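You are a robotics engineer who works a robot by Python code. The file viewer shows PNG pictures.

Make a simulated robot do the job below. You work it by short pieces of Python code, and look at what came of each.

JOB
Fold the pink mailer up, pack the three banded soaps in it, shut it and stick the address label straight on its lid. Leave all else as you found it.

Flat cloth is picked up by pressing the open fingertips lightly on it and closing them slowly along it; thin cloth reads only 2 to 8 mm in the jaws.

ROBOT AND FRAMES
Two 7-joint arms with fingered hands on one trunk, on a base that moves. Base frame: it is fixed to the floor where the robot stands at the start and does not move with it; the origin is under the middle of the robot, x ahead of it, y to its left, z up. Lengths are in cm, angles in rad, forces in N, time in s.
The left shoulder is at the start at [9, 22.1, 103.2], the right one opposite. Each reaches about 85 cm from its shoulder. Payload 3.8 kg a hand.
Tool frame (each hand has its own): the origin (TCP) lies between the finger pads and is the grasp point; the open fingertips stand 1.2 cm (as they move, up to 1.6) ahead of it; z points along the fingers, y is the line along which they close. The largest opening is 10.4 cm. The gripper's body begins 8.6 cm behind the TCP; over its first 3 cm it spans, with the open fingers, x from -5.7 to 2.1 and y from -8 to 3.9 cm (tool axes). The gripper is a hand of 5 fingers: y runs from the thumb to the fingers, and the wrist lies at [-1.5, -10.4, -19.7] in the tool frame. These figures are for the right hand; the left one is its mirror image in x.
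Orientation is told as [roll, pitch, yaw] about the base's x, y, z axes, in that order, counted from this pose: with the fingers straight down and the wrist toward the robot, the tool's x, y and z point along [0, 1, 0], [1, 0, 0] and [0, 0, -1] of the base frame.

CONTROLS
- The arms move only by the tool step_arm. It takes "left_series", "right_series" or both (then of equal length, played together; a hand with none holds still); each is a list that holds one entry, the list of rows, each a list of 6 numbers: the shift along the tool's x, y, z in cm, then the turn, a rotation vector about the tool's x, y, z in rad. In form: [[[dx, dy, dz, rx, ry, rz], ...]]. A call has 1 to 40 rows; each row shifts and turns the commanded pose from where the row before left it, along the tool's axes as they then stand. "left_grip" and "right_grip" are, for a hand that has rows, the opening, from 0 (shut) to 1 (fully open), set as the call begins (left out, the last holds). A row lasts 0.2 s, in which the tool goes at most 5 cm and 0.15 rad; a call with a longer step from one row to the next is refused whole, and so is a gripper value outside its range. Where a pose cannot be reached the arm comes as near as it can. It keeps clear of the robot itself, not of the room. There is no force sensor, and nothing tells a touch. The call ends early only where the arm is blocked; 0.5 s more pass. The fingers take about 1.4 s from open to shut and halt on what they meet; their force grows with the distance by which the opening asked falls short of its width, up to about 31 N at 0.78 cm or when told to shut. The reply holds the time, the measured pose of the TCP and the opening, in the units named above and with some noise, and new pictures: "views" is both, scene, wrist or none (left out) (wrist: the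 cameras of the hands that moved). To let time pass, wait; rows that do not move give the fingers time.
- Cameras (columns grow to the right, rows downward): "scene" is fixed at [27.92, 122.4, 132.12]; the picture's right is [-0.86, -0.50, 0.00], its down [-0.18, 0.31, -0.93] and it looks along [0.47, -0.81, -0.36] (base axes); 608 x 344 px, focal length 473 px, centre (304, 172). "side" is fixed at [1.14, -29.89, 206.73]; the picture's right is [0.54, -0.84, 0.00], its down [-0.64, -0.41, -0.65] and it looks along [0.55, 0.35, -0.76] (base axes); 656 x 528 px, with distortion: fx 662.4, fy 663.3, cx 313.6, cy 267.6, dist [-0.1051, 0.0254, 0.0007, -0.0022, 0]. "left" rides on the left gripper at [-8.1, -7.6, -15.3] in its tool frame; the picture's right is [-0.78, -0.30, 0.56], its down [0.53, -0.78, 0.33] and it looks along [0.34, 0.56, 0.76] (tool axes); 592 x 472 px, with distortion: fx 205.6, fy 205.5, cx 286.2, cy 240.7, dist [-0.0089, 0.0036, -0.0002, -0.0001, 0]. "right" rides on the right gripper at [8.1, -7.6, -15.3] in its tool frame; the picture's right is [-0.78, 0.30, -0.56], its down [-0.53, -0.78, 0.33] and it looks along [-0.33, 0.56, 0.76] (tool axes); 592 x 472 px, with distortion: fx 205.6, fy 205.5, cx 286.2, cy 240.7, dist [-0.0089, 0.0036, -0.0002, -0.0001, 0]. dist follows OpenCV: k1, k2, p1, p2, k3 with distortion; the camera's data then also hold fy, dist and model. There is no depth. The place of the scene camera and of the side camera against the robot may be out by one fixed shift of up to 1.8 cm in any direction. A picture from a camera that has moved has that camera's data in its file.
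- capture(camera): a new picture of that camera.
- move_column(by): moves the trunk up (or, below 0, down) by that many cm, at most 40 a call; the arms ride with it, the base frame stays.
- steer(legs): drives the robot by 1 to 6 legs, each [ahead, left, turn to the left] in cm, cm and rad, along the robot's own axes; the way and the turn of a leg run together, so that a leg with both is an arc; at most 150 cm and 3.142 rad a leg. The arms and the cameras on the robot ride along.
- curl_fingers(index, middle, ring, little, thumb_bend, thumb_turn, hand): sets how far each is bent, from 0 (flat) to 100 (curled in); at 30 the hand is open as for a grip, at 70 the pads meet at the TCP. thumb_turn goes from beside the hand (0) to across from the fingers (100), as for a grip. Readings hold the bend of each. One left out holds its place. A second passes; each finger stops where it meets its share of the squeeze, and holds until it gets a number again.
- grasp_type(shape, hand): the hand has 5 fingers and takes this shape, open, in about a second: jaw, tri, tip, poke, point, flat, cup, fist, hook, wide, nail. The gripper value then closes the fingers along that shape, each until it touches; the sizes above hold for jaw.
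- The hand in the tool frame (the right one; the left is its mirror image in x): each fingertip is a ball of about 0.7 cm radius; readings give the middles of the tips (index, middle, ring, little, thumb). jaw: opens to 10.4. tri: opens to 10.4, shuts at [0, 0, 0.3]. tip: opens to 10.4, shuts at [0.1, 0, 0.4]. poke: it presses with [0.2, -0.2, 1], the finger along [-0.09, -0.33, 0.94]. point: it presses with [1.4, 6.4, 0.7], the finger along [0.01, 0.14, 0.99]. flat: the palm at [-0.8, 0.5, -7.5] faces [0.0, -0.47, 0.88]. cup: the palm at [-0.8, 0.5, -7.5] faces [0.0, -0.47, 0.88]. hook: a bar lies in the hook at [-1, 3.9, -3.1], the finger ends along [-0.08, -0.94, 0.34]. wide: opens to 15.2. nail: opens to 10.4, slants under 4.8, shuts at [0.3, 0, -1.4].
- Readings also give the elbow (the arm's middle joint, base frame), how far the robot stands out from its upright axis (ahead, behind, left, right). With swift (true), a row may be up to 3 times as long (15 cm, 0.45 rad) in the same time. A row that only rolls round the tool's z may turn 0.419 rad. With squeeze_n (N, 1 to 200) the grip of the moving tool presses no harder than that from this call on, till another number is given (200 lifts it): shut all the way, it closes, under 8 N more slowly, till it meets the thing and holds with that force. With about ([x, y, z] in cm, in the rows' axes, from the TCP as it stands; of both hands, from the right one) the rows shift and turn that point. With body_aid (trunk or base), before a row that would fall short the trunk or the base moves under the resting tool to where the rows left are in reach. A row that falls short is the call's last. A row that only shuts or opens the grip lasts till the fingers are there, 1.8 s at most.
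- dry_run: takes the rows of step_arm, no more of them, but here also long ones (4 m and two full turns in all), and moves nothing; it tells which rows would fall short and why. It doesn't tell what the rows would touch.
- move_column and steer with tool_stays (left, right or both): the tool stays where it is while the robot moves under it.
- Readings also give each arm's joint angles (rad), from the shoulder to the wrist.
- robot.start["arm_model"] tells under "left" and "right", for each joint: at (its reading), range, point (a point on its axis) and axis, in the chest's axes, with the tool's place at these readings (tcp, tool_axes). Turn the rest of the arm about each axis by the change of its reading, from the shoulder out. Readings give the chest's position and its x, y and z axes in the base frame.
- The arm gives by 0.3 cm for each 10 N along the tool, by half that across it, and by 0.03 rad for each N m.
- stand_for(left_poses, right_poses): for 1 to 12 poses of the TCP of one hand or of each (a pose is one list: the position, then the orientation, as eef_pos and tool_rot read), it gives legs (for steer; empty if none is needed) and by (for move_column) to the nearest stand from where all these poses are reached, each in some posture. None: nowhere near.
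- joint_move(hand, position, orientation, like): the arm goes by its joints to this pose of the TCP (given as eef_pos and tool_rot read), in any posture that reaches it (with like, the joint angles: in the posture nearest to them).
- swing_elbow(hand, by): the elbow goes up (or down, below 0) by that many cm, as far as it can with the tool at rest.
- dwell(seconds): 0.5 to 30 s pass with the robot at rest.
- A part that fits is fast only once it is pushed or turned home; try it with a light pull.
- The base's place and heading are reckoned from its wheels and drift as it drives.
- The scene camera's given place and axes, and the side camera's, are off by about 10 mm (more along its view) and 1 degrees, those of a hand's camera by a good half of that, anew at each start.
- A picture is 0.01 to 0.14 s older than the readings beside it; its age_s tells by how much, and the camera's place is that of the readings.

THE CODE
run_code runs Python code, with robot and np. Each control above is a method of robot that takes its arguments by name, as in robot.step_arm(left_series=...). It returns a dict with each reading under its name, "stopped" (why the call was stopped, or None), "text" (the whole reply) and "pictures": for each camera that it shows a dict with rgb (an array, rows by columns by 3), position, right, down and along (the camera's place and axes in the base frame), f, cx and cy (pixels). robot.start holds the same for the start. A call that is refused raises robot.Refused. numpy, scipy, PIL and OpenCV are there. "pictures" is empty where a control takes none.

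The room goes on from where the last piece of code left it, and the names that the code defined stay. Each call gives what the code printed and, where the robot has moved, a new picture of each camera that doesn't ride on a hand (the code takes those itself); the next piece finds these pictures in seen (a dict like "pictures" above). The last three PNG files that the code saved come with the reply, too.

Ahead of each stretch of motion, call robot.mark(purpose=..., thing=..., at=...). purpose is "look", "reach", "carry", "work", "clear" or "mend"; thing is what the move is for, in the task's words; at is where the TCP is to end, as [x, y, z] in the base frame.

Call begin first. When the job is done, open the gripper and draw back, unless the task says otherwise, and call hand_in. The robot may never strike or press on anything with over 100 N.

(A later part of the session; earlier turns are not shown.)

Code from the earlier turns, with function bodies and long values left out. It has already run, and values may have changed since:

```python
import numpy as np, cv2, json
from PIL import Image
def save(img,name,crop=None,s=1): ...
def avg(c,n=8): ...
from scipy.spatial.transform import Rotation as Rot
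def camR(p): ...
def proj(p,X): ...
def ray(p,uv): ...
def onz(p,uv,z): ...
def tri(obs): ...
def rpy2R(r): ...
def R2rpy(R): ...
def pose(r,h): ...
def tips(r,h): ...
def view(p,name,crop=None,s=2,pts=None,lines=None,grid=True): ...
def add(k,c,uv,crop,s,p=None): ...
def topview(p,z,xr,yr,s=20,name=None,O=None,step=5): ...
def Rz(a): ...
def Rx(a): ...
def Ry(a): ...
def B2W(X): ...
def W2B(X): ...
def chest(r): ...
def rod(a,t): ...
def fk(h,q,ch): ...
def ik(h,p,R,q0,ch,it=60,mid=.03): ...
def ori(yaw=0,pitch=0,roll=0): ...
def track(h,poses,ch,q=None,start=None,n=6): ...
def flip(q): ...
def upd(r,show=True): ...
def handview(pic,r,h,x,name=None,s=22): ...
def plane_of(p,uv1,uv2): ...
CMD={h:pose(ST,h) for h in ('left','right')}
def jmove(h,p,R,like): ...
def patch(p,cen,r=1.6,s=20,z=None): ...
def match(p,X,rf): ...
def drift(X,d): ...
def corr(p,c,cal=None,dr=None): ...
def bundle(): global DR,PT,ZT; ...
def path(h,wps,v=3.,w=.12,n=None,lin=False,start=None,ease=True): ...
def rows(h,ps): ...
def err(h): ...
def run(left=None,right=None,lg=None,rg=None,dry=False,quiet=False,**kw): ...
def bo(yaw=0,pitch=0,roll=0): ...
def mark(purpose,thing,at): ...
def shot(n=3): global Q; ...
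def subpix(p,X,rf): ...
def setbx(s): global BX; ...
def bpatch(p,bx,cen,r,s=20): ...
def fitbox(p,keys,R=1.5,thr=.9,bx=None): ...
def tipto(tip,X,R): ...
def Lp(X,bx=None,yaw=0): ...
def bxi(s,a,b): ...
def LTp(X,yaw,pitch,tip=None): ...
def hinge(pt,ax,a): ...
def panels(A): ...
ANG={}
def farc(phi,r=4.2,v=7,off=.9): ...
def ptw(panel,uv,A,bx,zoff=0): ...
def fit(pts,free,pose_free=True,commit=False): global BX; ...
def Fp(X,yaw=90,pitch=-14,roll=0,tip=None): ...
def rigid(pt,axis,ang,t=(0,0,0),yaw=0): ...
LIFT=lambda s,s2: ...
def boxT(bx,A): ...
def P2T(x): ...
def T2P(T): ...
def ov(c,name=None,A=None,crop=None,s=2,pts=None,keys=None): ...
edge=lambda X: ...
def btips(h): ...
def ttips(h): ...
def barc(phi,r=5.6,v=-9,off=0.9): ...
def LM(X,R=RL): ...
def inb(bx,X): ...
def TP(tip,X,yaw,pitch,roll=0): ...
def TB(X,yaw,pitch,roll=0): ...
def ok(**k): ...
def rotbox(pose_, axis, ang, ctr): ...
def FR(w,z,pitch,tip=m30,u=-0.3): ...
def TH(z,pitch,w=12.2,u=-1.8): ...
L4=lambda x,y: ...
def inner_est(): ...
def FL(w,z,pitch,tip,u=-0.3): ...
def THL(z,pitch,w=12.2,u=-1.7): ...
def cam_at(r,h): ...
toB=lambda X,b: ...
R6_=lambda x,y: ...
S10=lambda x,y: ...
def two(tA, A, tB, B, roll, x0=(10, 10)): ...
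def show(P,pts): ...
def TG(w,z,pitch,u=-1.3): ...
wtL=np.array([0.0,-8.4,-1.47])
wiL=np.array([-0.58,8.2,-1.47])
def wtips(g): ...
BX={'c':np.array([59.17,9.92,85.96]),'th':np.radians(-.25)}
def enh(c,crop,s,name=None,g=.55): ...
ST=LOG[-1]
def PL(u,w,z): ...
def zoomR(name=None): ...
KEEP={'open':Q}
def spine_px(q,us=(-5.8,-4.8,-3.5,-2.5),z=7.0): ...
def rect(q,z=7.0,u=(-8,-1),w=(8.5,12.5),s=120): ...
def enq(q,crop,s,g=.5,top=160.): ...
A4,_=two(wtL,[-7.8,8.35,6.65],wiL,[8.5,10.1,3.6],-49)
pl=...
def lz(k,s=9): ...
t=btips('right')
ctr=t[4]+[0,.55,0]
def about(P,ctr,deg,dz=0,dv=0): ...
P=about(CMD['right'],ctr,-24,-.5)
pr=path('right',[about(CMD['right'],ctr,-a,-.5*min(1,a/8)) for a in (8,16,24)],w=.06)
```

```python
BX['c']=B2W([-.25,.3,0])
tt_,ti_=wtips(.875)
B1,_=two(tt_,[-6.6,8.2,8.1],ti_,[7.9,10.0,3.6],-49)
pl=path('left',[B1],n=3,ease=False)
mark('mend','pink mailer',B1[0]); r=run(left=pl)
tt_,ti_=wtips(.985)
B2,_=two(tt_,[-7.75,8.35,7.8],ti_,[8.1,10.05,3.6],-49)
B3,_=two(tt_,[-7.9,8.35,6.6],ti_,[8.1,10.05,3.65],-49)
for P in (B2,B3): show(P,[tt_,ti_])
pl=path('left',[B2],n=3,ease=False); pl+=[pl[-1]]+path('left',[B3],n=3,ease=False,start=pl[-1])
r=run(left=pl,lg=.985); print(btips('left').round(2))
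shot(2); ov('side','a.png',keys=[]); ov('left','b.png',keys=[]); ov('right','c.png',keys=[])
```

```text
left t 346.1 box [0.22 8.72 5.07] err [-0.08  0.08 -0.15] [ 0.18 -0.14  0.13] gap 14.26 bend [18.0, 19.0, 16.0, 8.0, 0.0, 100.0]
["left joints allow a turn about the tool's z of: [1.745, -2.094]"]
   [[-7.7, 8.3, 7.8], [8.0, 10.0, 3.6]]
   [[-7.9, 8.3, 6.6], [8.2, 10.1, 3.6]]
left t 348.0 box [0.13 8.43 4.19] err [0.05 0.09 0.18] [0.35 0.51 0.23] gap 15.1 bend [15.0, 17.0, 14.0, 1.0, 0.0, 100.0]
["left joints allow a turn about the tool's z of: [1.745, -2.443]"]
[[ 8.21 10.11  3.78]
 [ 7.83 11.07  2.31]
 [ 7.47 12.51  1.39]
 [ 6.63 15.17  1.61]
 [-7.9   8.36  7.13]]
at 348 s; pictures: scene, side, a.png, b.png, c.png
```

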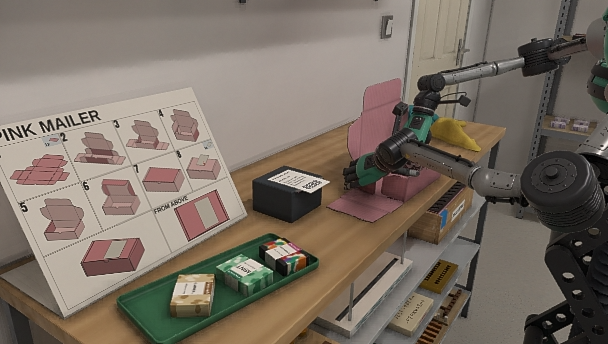

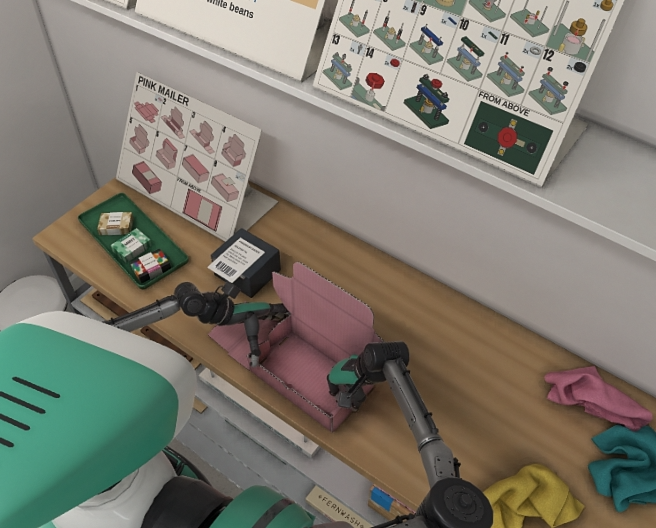

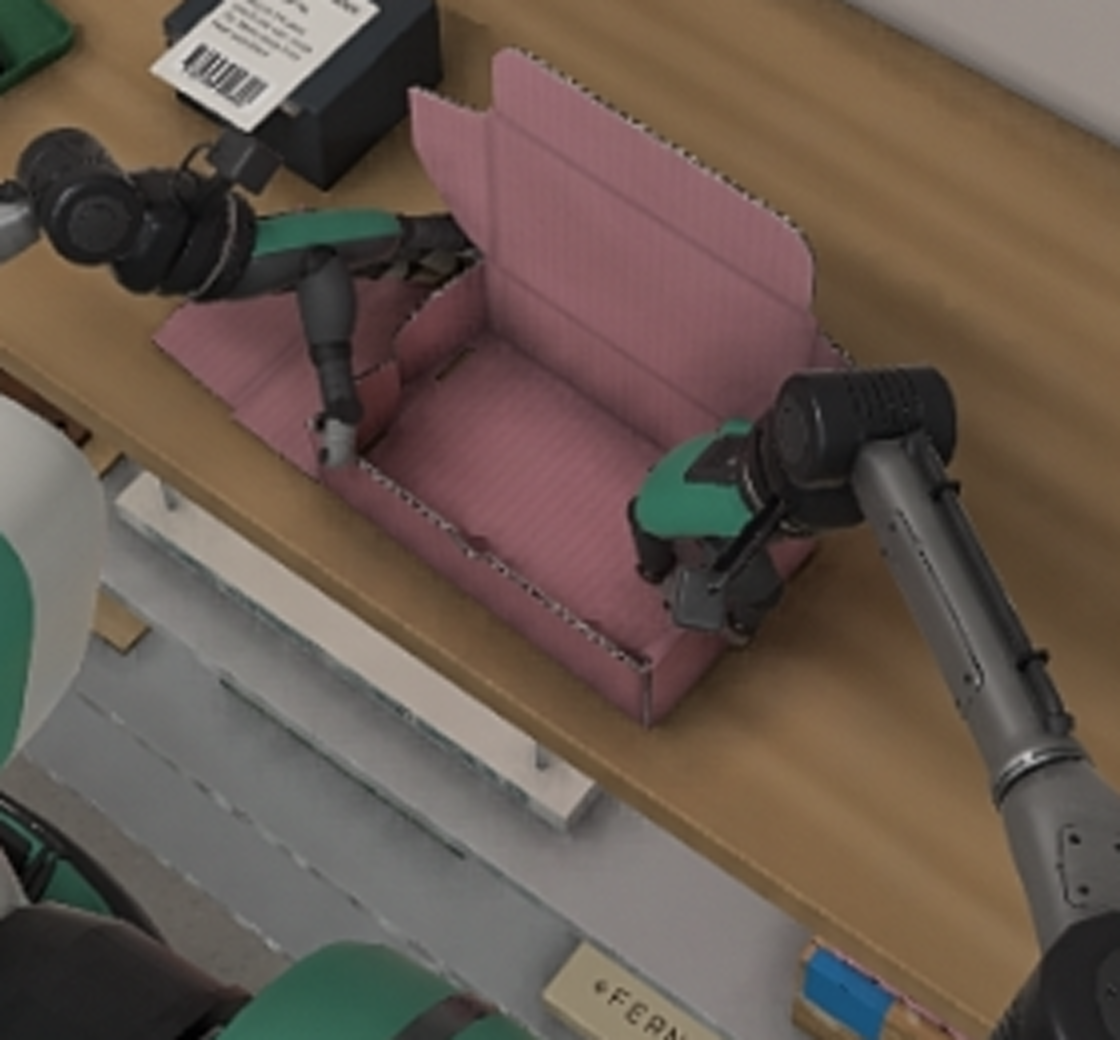

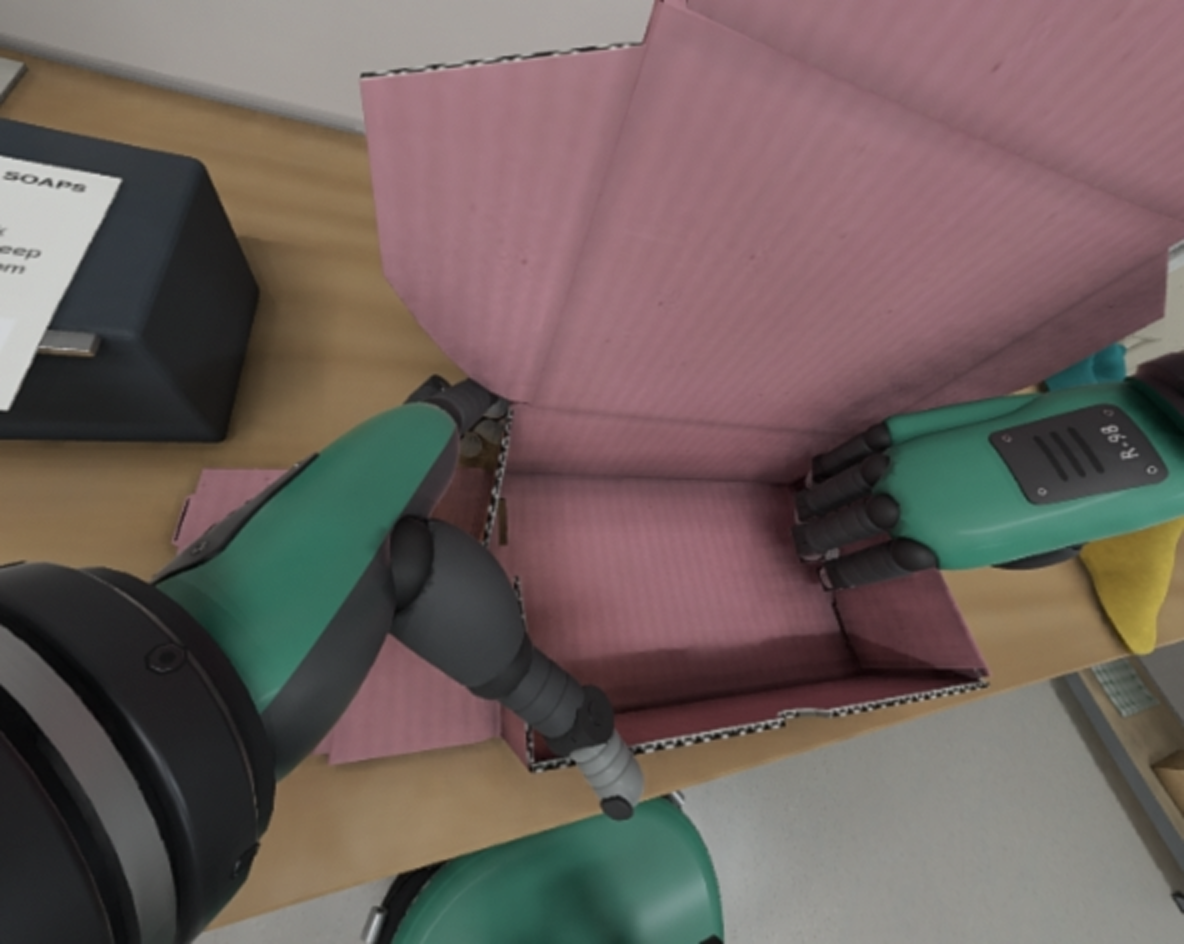

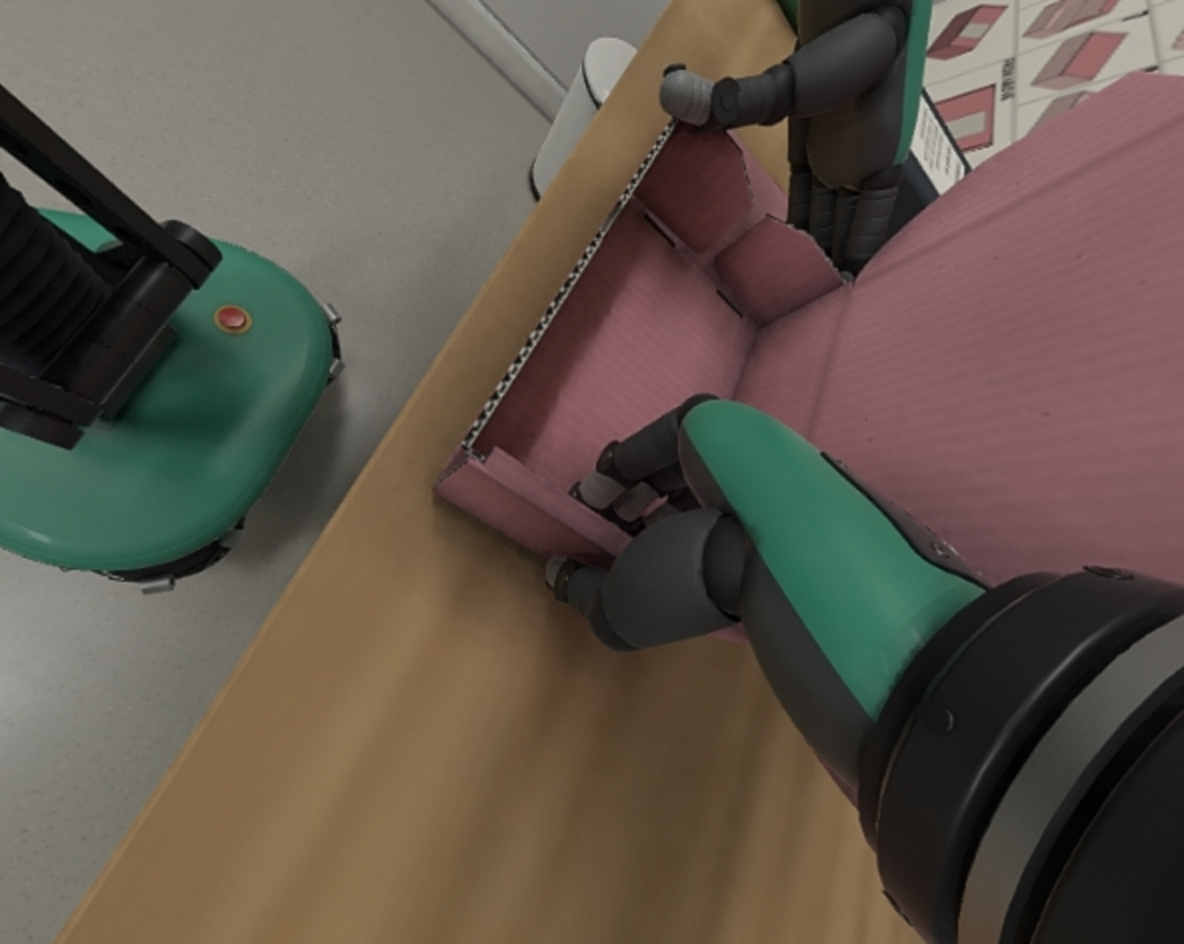

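```python
pr=path('right',[TB([-.45,-11.15,2.25],90,-8)],n=6)
mark('mend','pink mailer',pr[-1][0]); r=run(right=pr,squeeze_n=6)
tt_,ti_=wtips(.935)
B4,_=two(tt_,[-7.3,8.35,6.6],ti_,[7.95,10.05,3.65],-49)
pl=path('left',[B4],n=2,ease=False); pl+=[pl[-1]]*3
r=run(left=pl,lg=.935,squeeze_n=14); print(btips('left').round(2),btips('right').round(2))
shot(2); ANG.update(f=90); ov('side','a.png',keys=['f','b','lid']); ov('left','b.png',keys=[]); ov('right','c.png',keys=[])
```

```text
right t 349.7 box [ -0.58 -11.19   2.35] err [-0.13 -0.02  0.1 ] [0.04 0.11 0.03] gap 0.94 bend [67.0, 68.0, 67.0, 67.0, 68.0, 100.0]
["right joints allow a turn about the tool's z of: [3.491, -2.269]"]
left t 351.2 box [0.36 8.63 4.39] err [0.06 0.07 0.19] [-0.15  0.63 -0.19] gap 14.37 bend [20.0, 20.0, 20.0, 11.0, 0.0, 100.0]
["left joints allow a turn about the tool's z of: [1.571, -2.269]"]
[[ 7.9  10.    3.74]
 [ 7.57 10.87  2.36]
 [ 6.94 12.06  1.21]
 [ 6.32 14.51  1.53]
 [-7.07  8.27  6.99]] [[ -1.13  -9.97   2.09]
 [  0.64  -9.87   2.24]
 [  2.22  -9.9    2.44]
 [  3.75 -10.     3.66]
 [ -0.55 -12.1    1.79]]
at 351 s; pictures: scene, side, a.png, b.png, c.png
```

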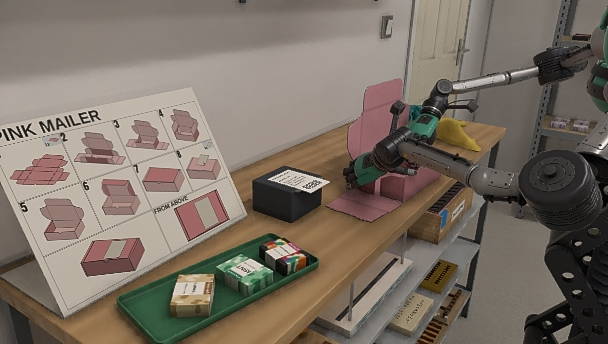

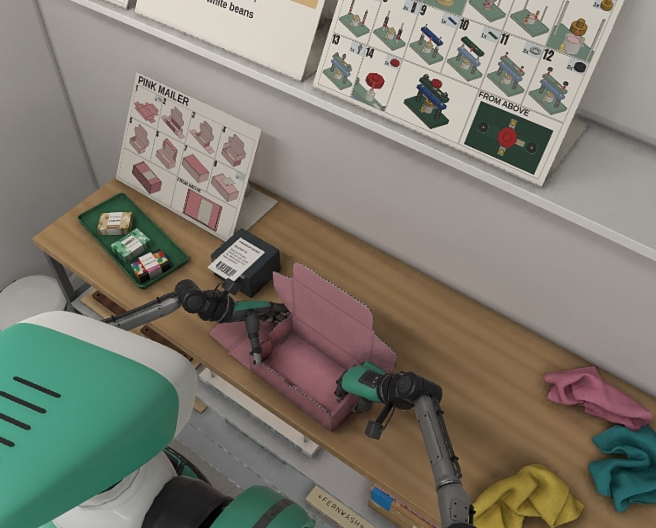

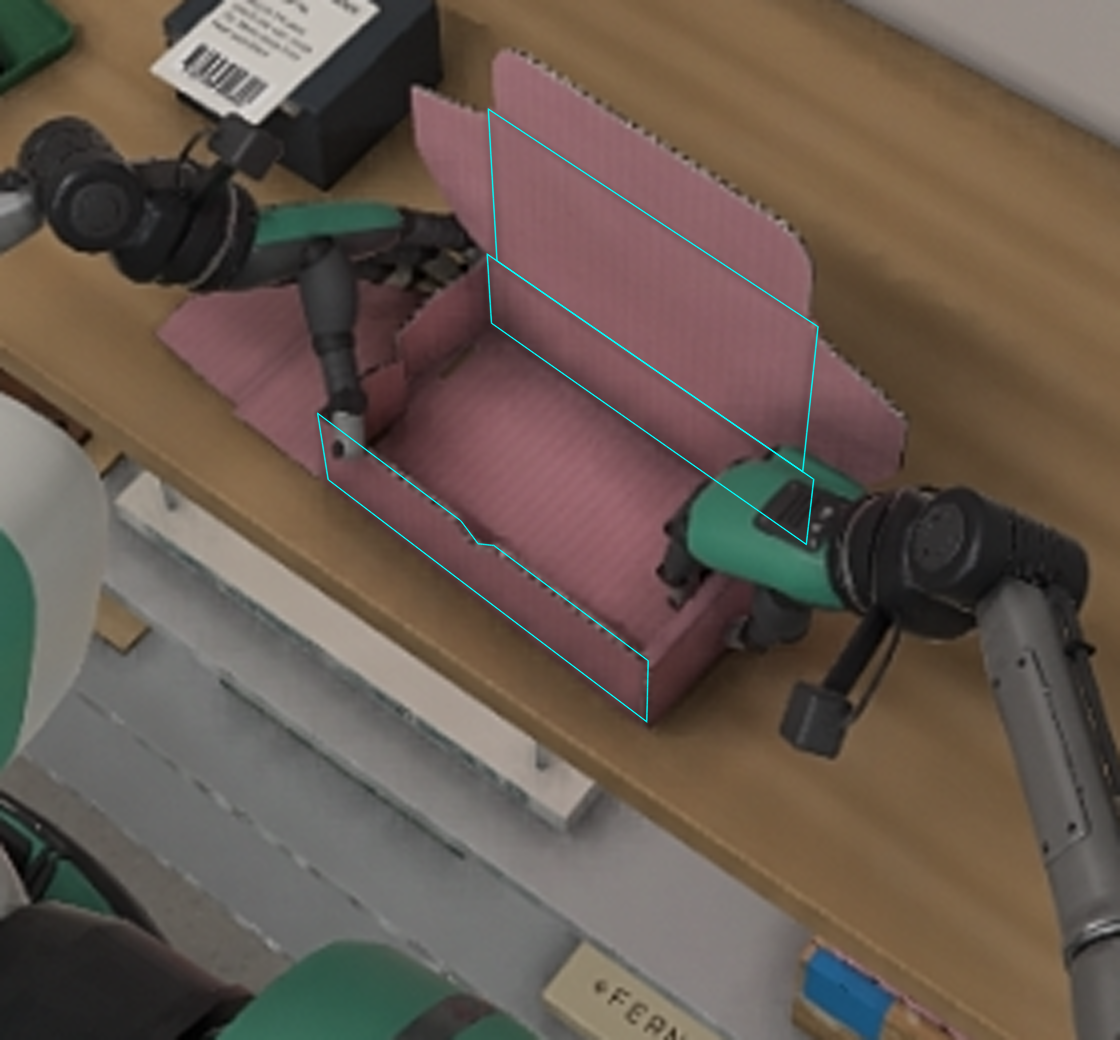

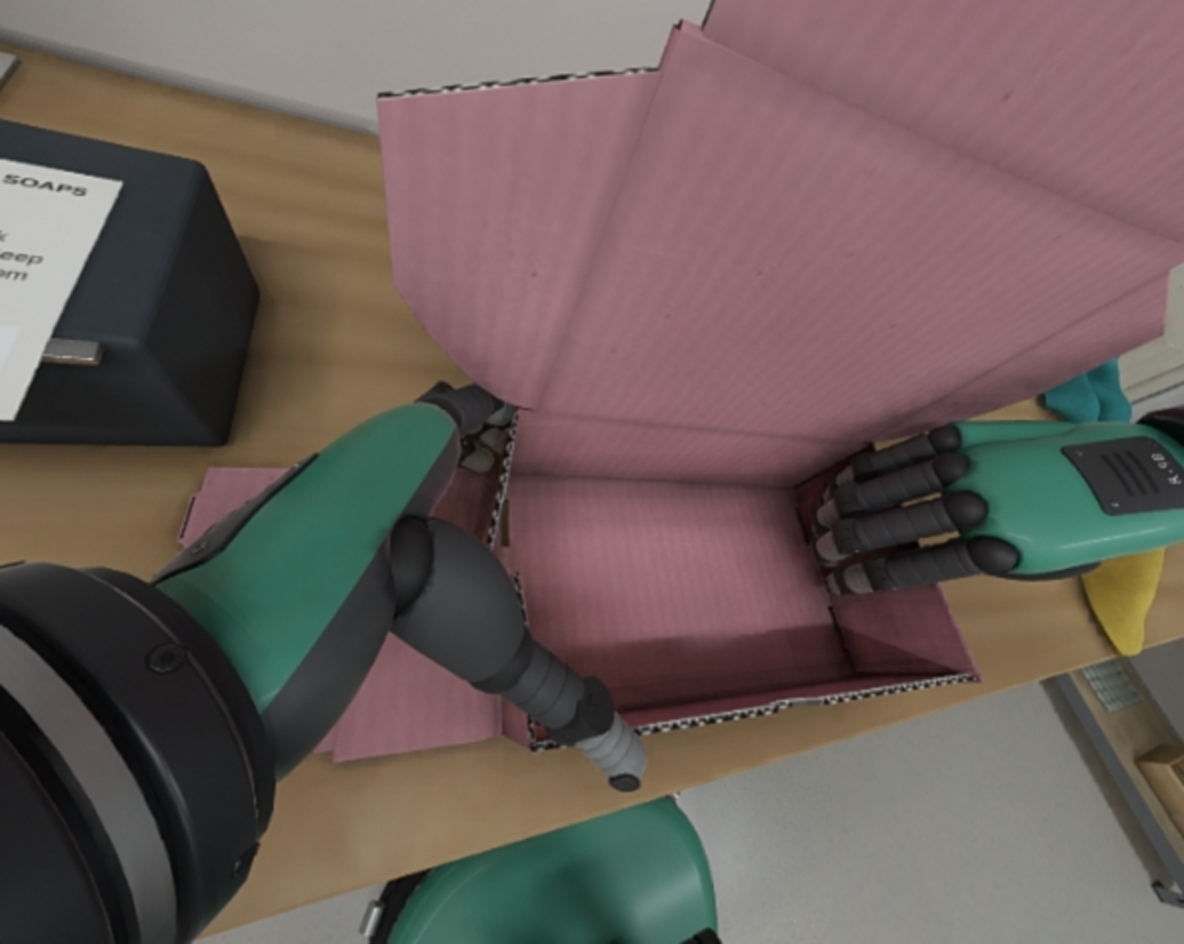

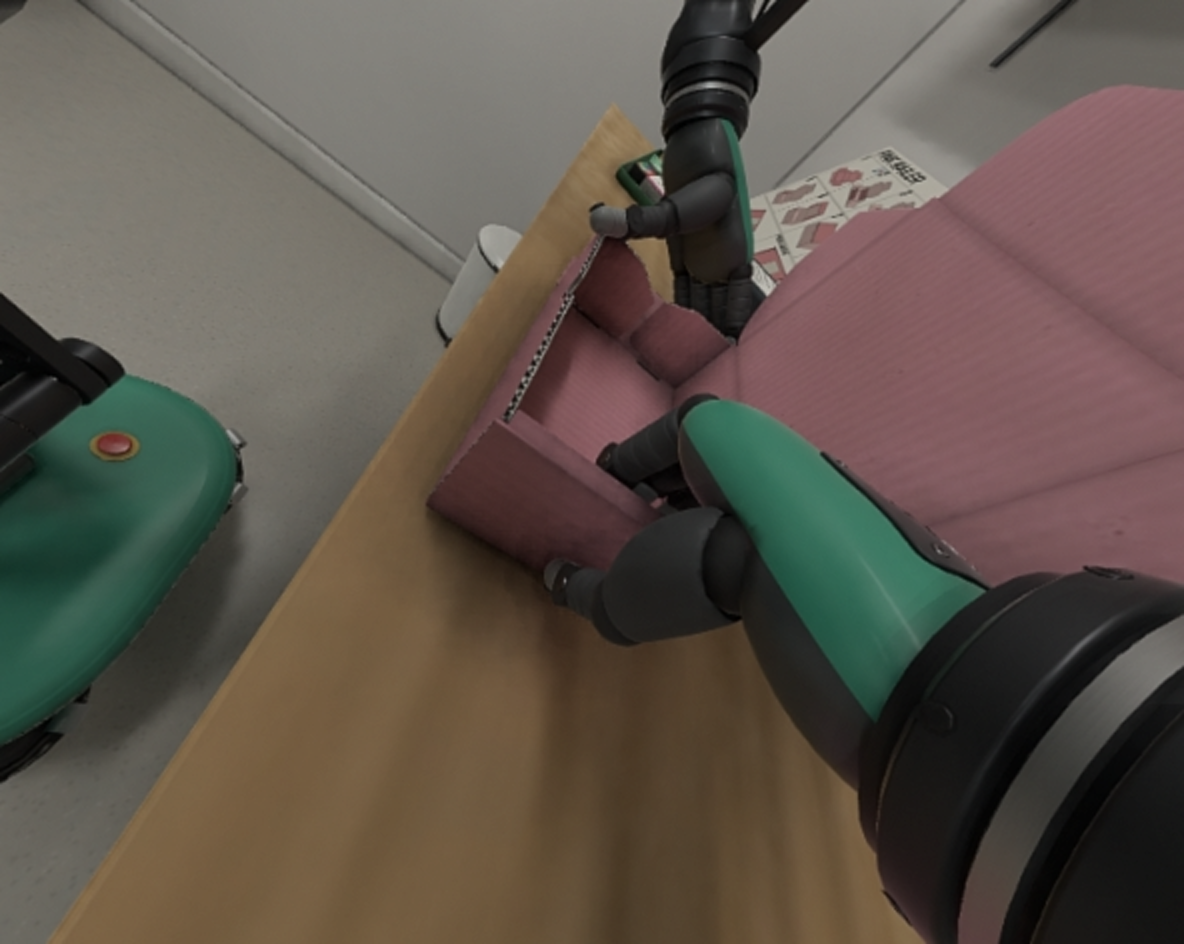

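```python
KEEP['l6']=shot(12)
mark('mend','pink mailer',CMD['right'][0]); r=run(right=[CMD['right']]*3,rg=0,squeeze_n=200)
KEEP['f31']=shot(12); print(btips('right').round(2))
Image.fromarray(np.concatenate([lz(k) for k in('l6','f31')],0)).save('a.png')
W1,_=two(wtL,[-8.0,9.8,8.2],wiL,[8.6,13.2,5.0],-48)
W2,_=two(wtL,[-10.3,9.3,9.6],wiL,[5.3,14.4,7.0],-46)
W3=TB([-6,8,13.5],5,4,-32); W4=TB([-10,0,14],-13,0,-18)
pl=[CMD['left']]+path('left',[W1],n=3)
pl+=path('left',[W2,W3,W4],v=2.6,w=.12,start=pl[-1])
if ok(left=pl):
    mark('mend','pink mailer',W4[0]); r=run(left=pl,lg=1.0,squeeze_n=200)
    r=upd(robot.grasp_type(shape='point',hand='left')); print(r['right_finger_gap'],btips('right').round(2),err('right'))
    shot(5); ov('side','b.png',keys=['f','b','lid','iL']); ov('right','c.png',keys=[])
```

```text
right t 352.2 box [ -0.61 -11.17   2.24] err [-0.16 -0.   -0.01] [-0.08  0.07  0.25] gap 0.7 bend [69.0, 69.0, 68.0, 68.0, 69.0, 100.0]
["right joints allow a turn about the tool's z of: [3.491, -2.269]"]
[[ -1.16 -10.1    2.1 ]
 [  0.52 -10.     2.21]
 [  2.07 -10.08   2.33]
 [  3.7  -10.2    3.68]
 [ -0.62 -11.95   1.84]]
every row is in reach
left fingertips at the last pose, as now bent (base frame): [[57.9, 9.3, 101.0], [58.4, 10.7, 100.3], [59.1, 12.4, 100.2], [59.5, 14.6, 101.7], [43.3, 15.3, 101.0]]
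left t 355.5 box [-10.02   0.07  13.94] err [-0.02  0.07 -0.06] [ 0.09  0.21 -0.18] gap 15.2 bend [14.0, 16.0, 13.0, 0.0, 0.0, 100.0]
["left joints allow a turn about the tool's z of: [3.84, -2.094]"]
0.73 [[ -1.07 -10.     2.08]
 [  0.66  -9.99   2.19]
 [  2.24 -10.03   2.38]
 [  3.73 -10.09   3.55]
 [ -0.59 -11.75   1.9 ]] (array([-0.1 ,  0.06, -0.02]), array([-0.,  0.,  0.]))
at 357 s; pictures: scene, side, a.png, b.png, c.png
```

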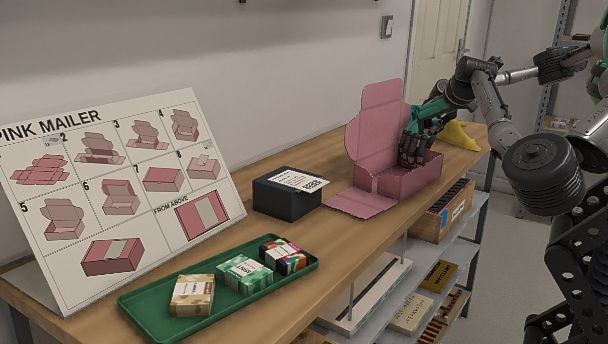

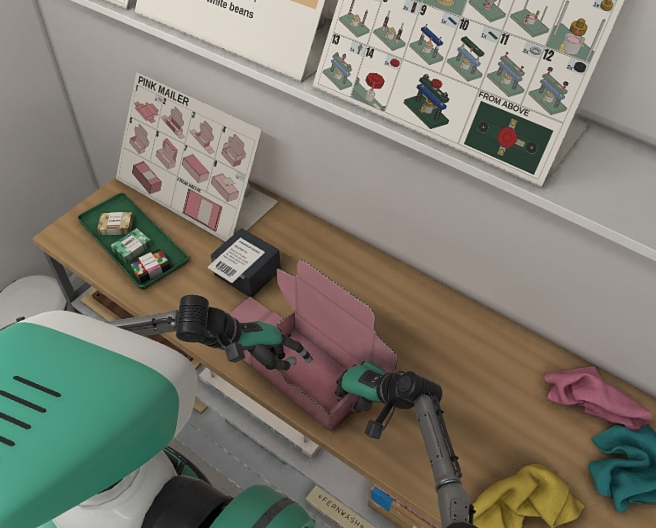

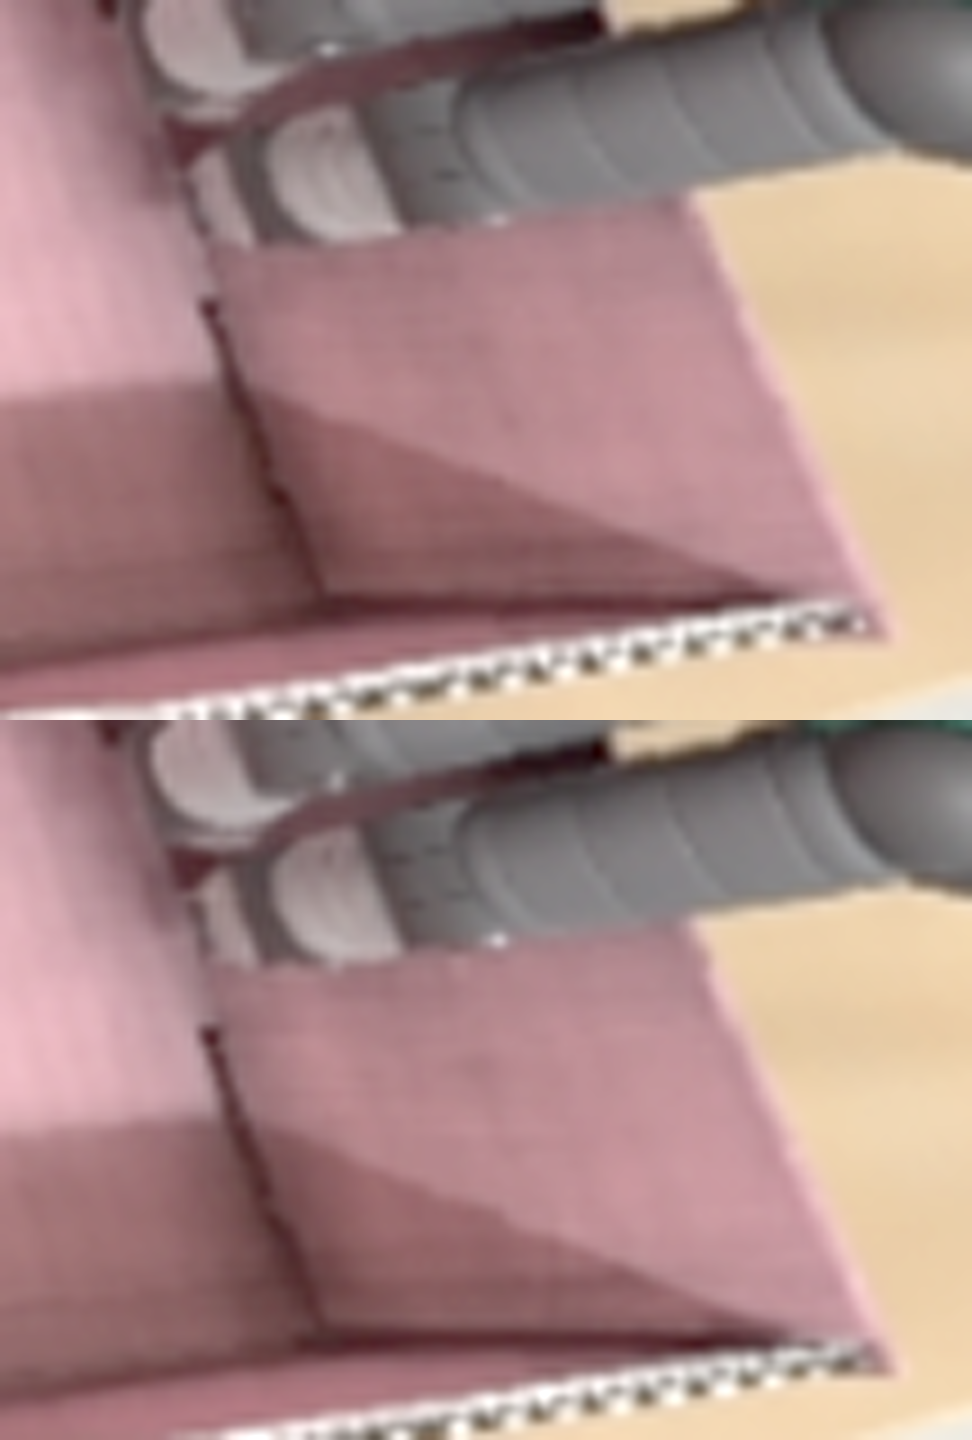

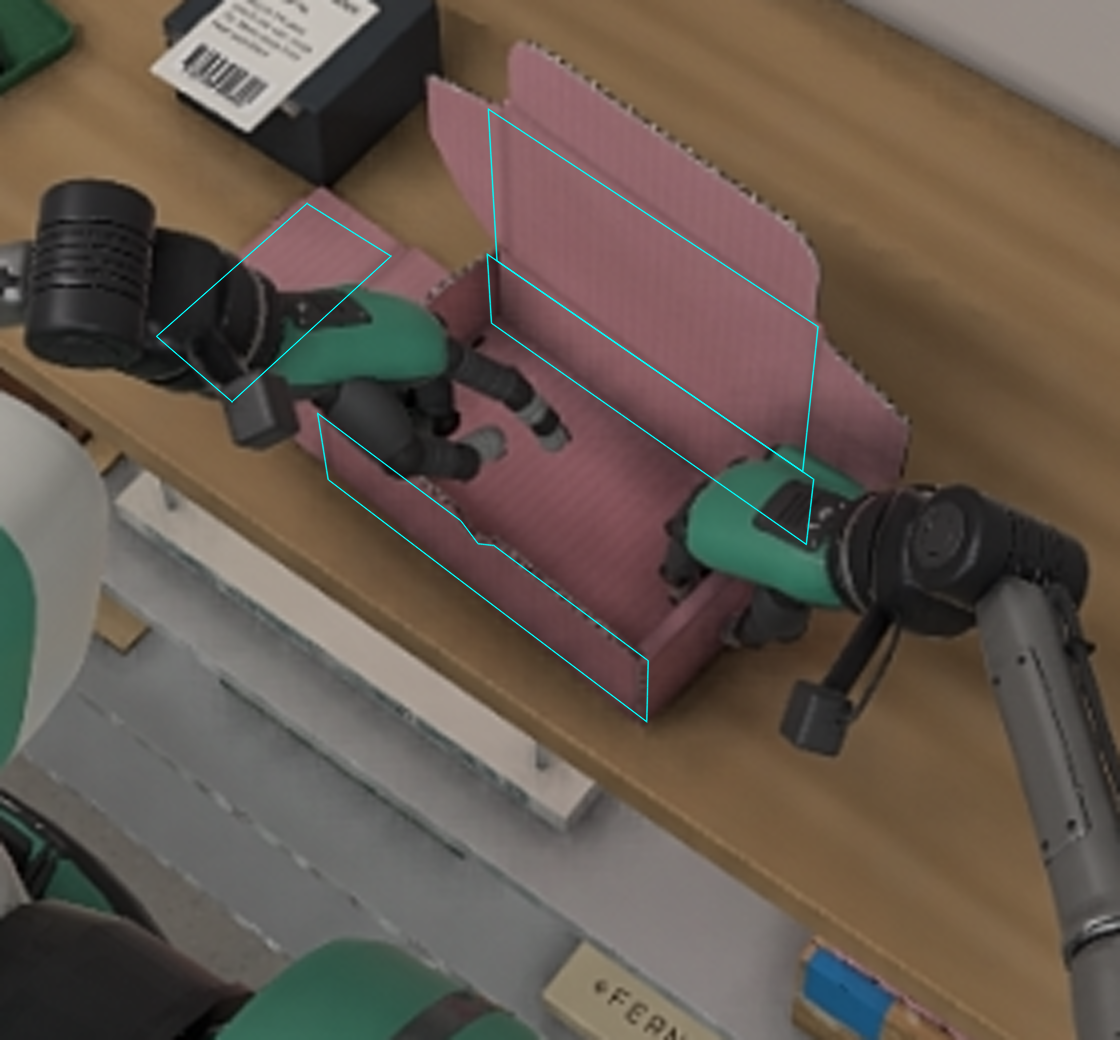

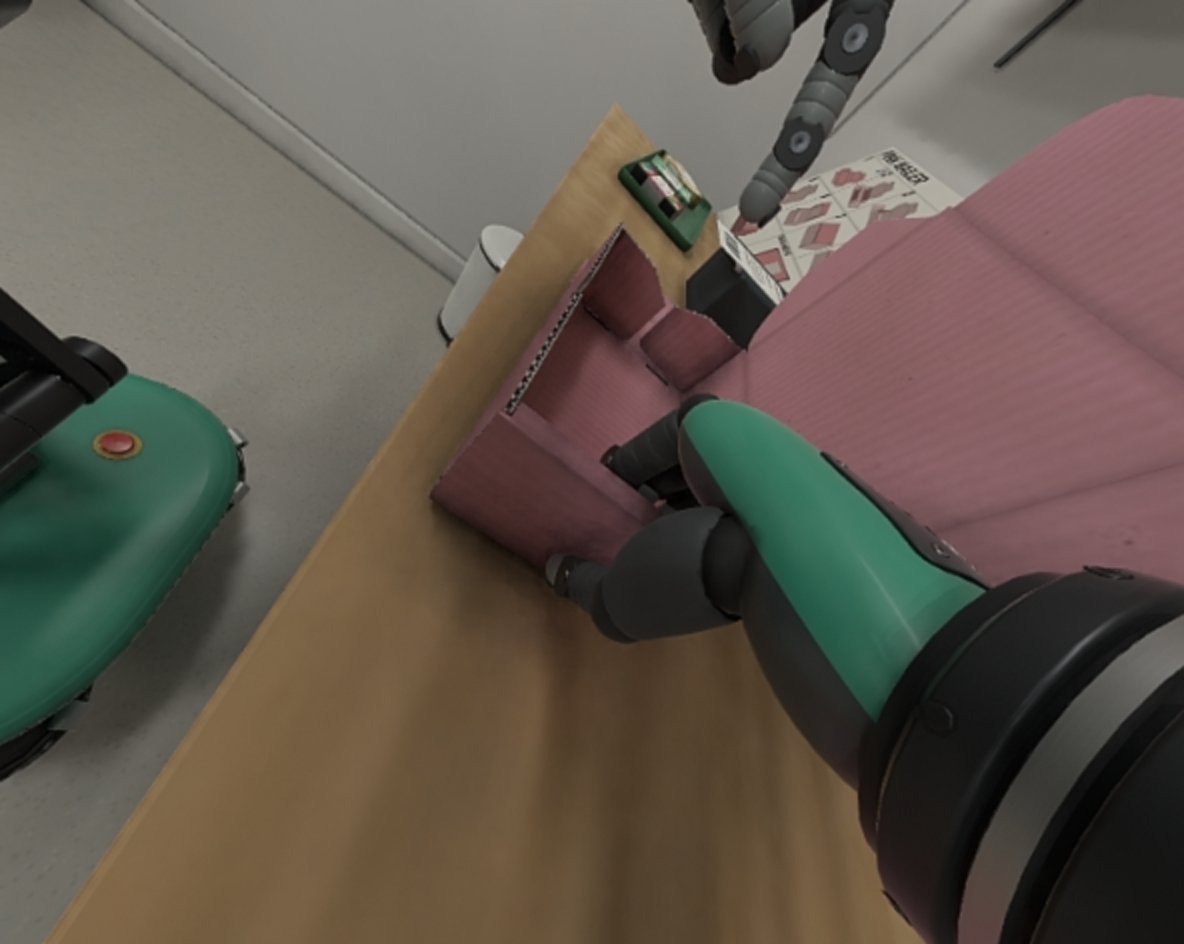

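```python
ctr=[-.5,-10.9,2]
P=rotbox(CMD['right'],[0,0,1],7,ctr); pr=path('right',[P],n=7)
cw=B2W(ctr); BX['th']+=np.radians(5); BX['c']=BX['c']+cw-B2W(ctr); print(BX)
pl=path('left',[PL(-4.8,10.3,10.0)],n=7)
if ok(left=pl,right=pr):
    mark('mend','pink mailer',pl[-1][0]); r=run(left=pl,right=pr)
    print(btips('right').round(2),btips('left')[0]); KEEP['h']=shot(8)
    ov('side','a.png',keys=['f','b','lid','iL']); ov('right','b.png',keys=['f','b','oR','iR']); Image.fromarray(rect(Q['right'])).save('c.png')
```

```text
{'c': array([59.66, 10.99, 85.96]), 'th': np.float64(-0.04968815299861158)}
every row is in reach
left fingertips at the last pose, as now bent (base frame): [[54.6, 1.0, 96.0], [48.9, 6.9, 100.7], [49.2, 8.5, 100.7], [49.6, 9.6, 100.7], [51.4, 2.2, 98.6]]
right fingertips at the last pose, as now bent (base frame): [[58.1, 1.1, 88.2], [59.8, 1.1, 88.3], [61.4, 1.0, 88.4], [62.9, 0.8, 89.6], [58.6, -0.7, 88.0]]
left t 359.1 box [-10.45  -6.9    9.69] err [0.12 0.07 0.05] [ 0.08  0.15 -0.18] gap 9.62 bend [29.0, 100.0, 100.0, 100.0, 98.0, 87.0]
right t 359.1 box [ -0.58 -11.08   2.3 ] err [-0.13  0.07  0.05] [-0.14  0.4  -0.12] gap 0.81 bend [67.0, 70.0, 70.0, 70.0, 69.0, 100.0]
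["left joints allow a turn about the tool's z of: [3.84, -0.873]", "right joints allow a turn about the tool's z of: [1.92, -2.094]"]
[[ -0.88  -9.89   2.17]
 [  0.38 -10.01   2.24]
 [  2.1  -10.08   2.49]
 [  3.51 -10.23   3.73]
 [ -0.59 -11.72   1.97]] [ -4.92 -10.15   9.97]
at 359 s; pictures: scene, side, a.png, b.png, c.png
```

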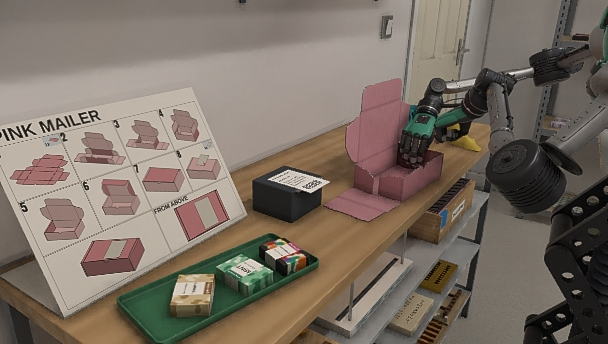

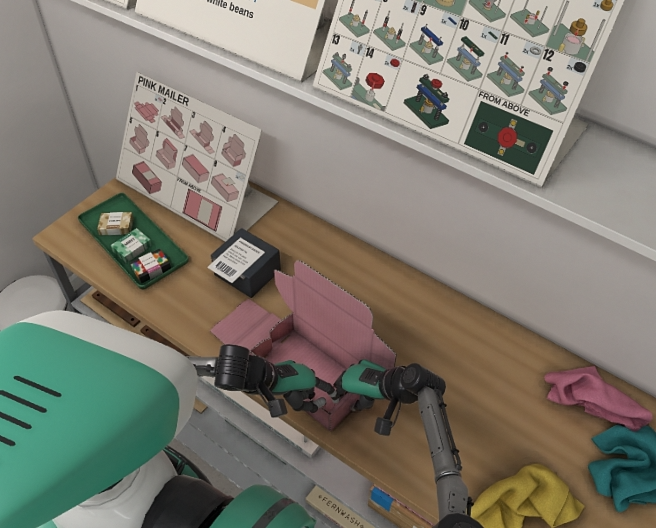

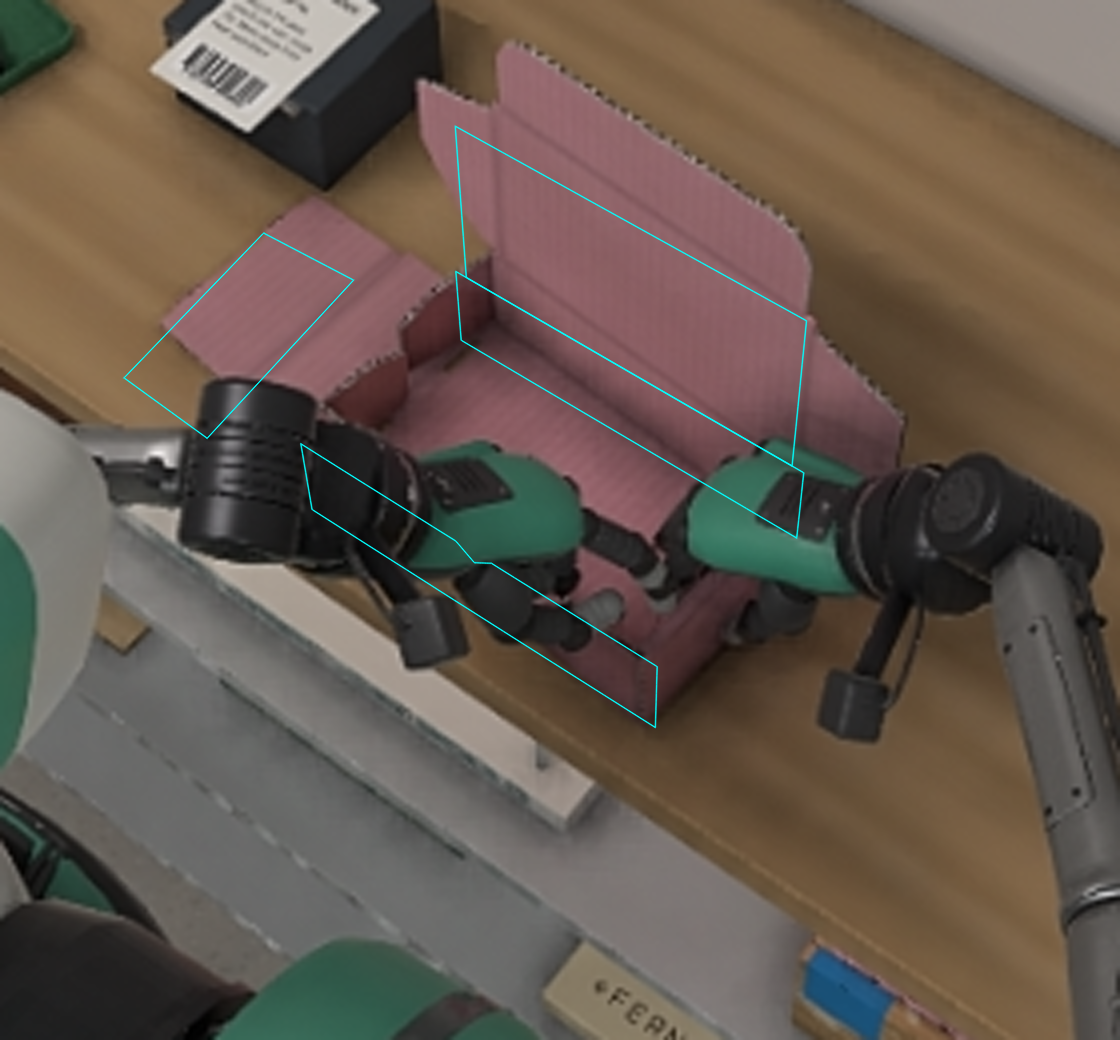

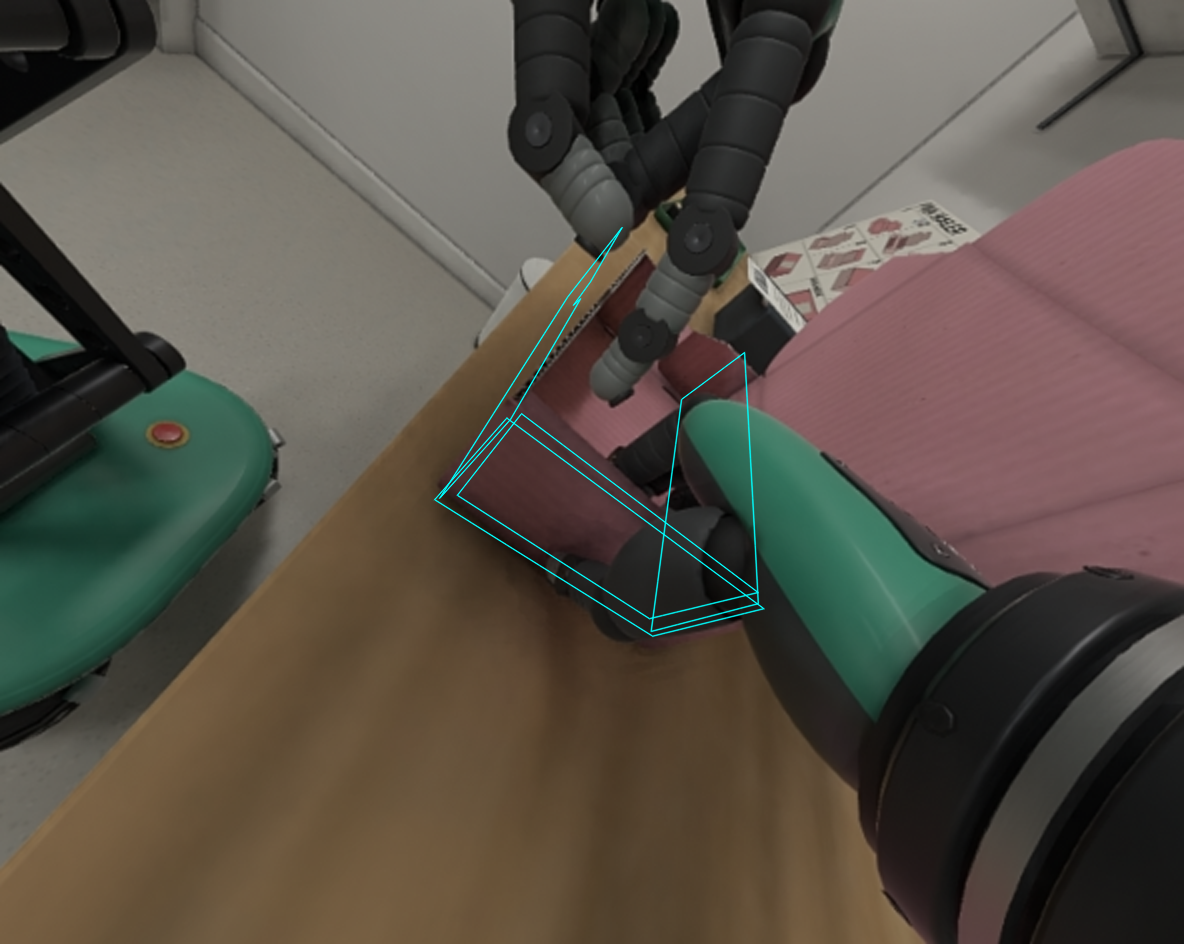

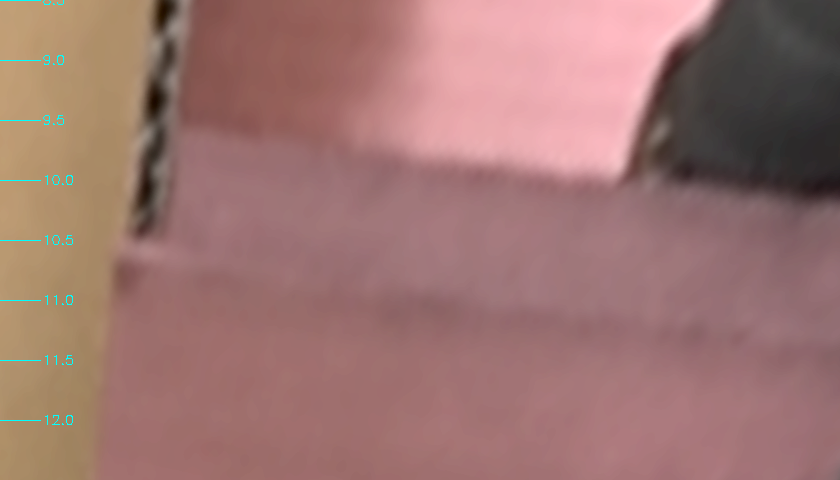

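```python
ANG.update(f=91,b=90,lid=0)
fit([('side','dL',(23.4,15.8),(419,80)),('side','dR',(23.4,-15.8),(905,412)),('side','iL',(6.05,24.75),(313,194)),('side','iL',(-6.05,24.75),(160,324)),
 ('right','f',(-13.1,11),(645,252)),('right','f',(-13.1,-11),(515,399)),('right','floor',(-6.75,-11.3),(439,487))],['b'],commit=True)
print(btips('right').round(2),btips('left')[0],W2B(Q['right']['position']),W2B(CMD['right'][0]))
Image.fromarray(rect(Q['right'],w=(9,12.5))).save('a.png')
t=btips('left')[0]
q=dict(Q['right']); im=q['rgb'].astype(float); q['rgb']=(np.clip(im/140,0,1)**.8*255).astype(np.uint8)
view(q,'b.png',(240,160,340,250),11,pts=[B2W(t),B2W([t[0],t[1],7.1])],lines=[[B2W([-6.4,-w,z]),B2W([-2,-w,z])] for w,z in ((10.55,7.2),(11.35,6.85))])
```

```text
[60.7  11.07 85.96] -9.17 {'b': np.float64(88.9)} res mm [1.1 2.8 0.9 0.6 2.8 1.4 1.7]
[[ -0.8  -10.18   2.17]
 [  0.46 -10.16   2.24]
 [  2.18 -10.04   2.49]
 [  3.61 -10.03   3.73]
 [ -0.31 -11.97   1.97]] [ -4.79 -10.88   9.97] [ -6.67 -22.11  16.41] [ -0.23 -11.38   2.25]
at 359 s; pictures: a.png, b.png
```

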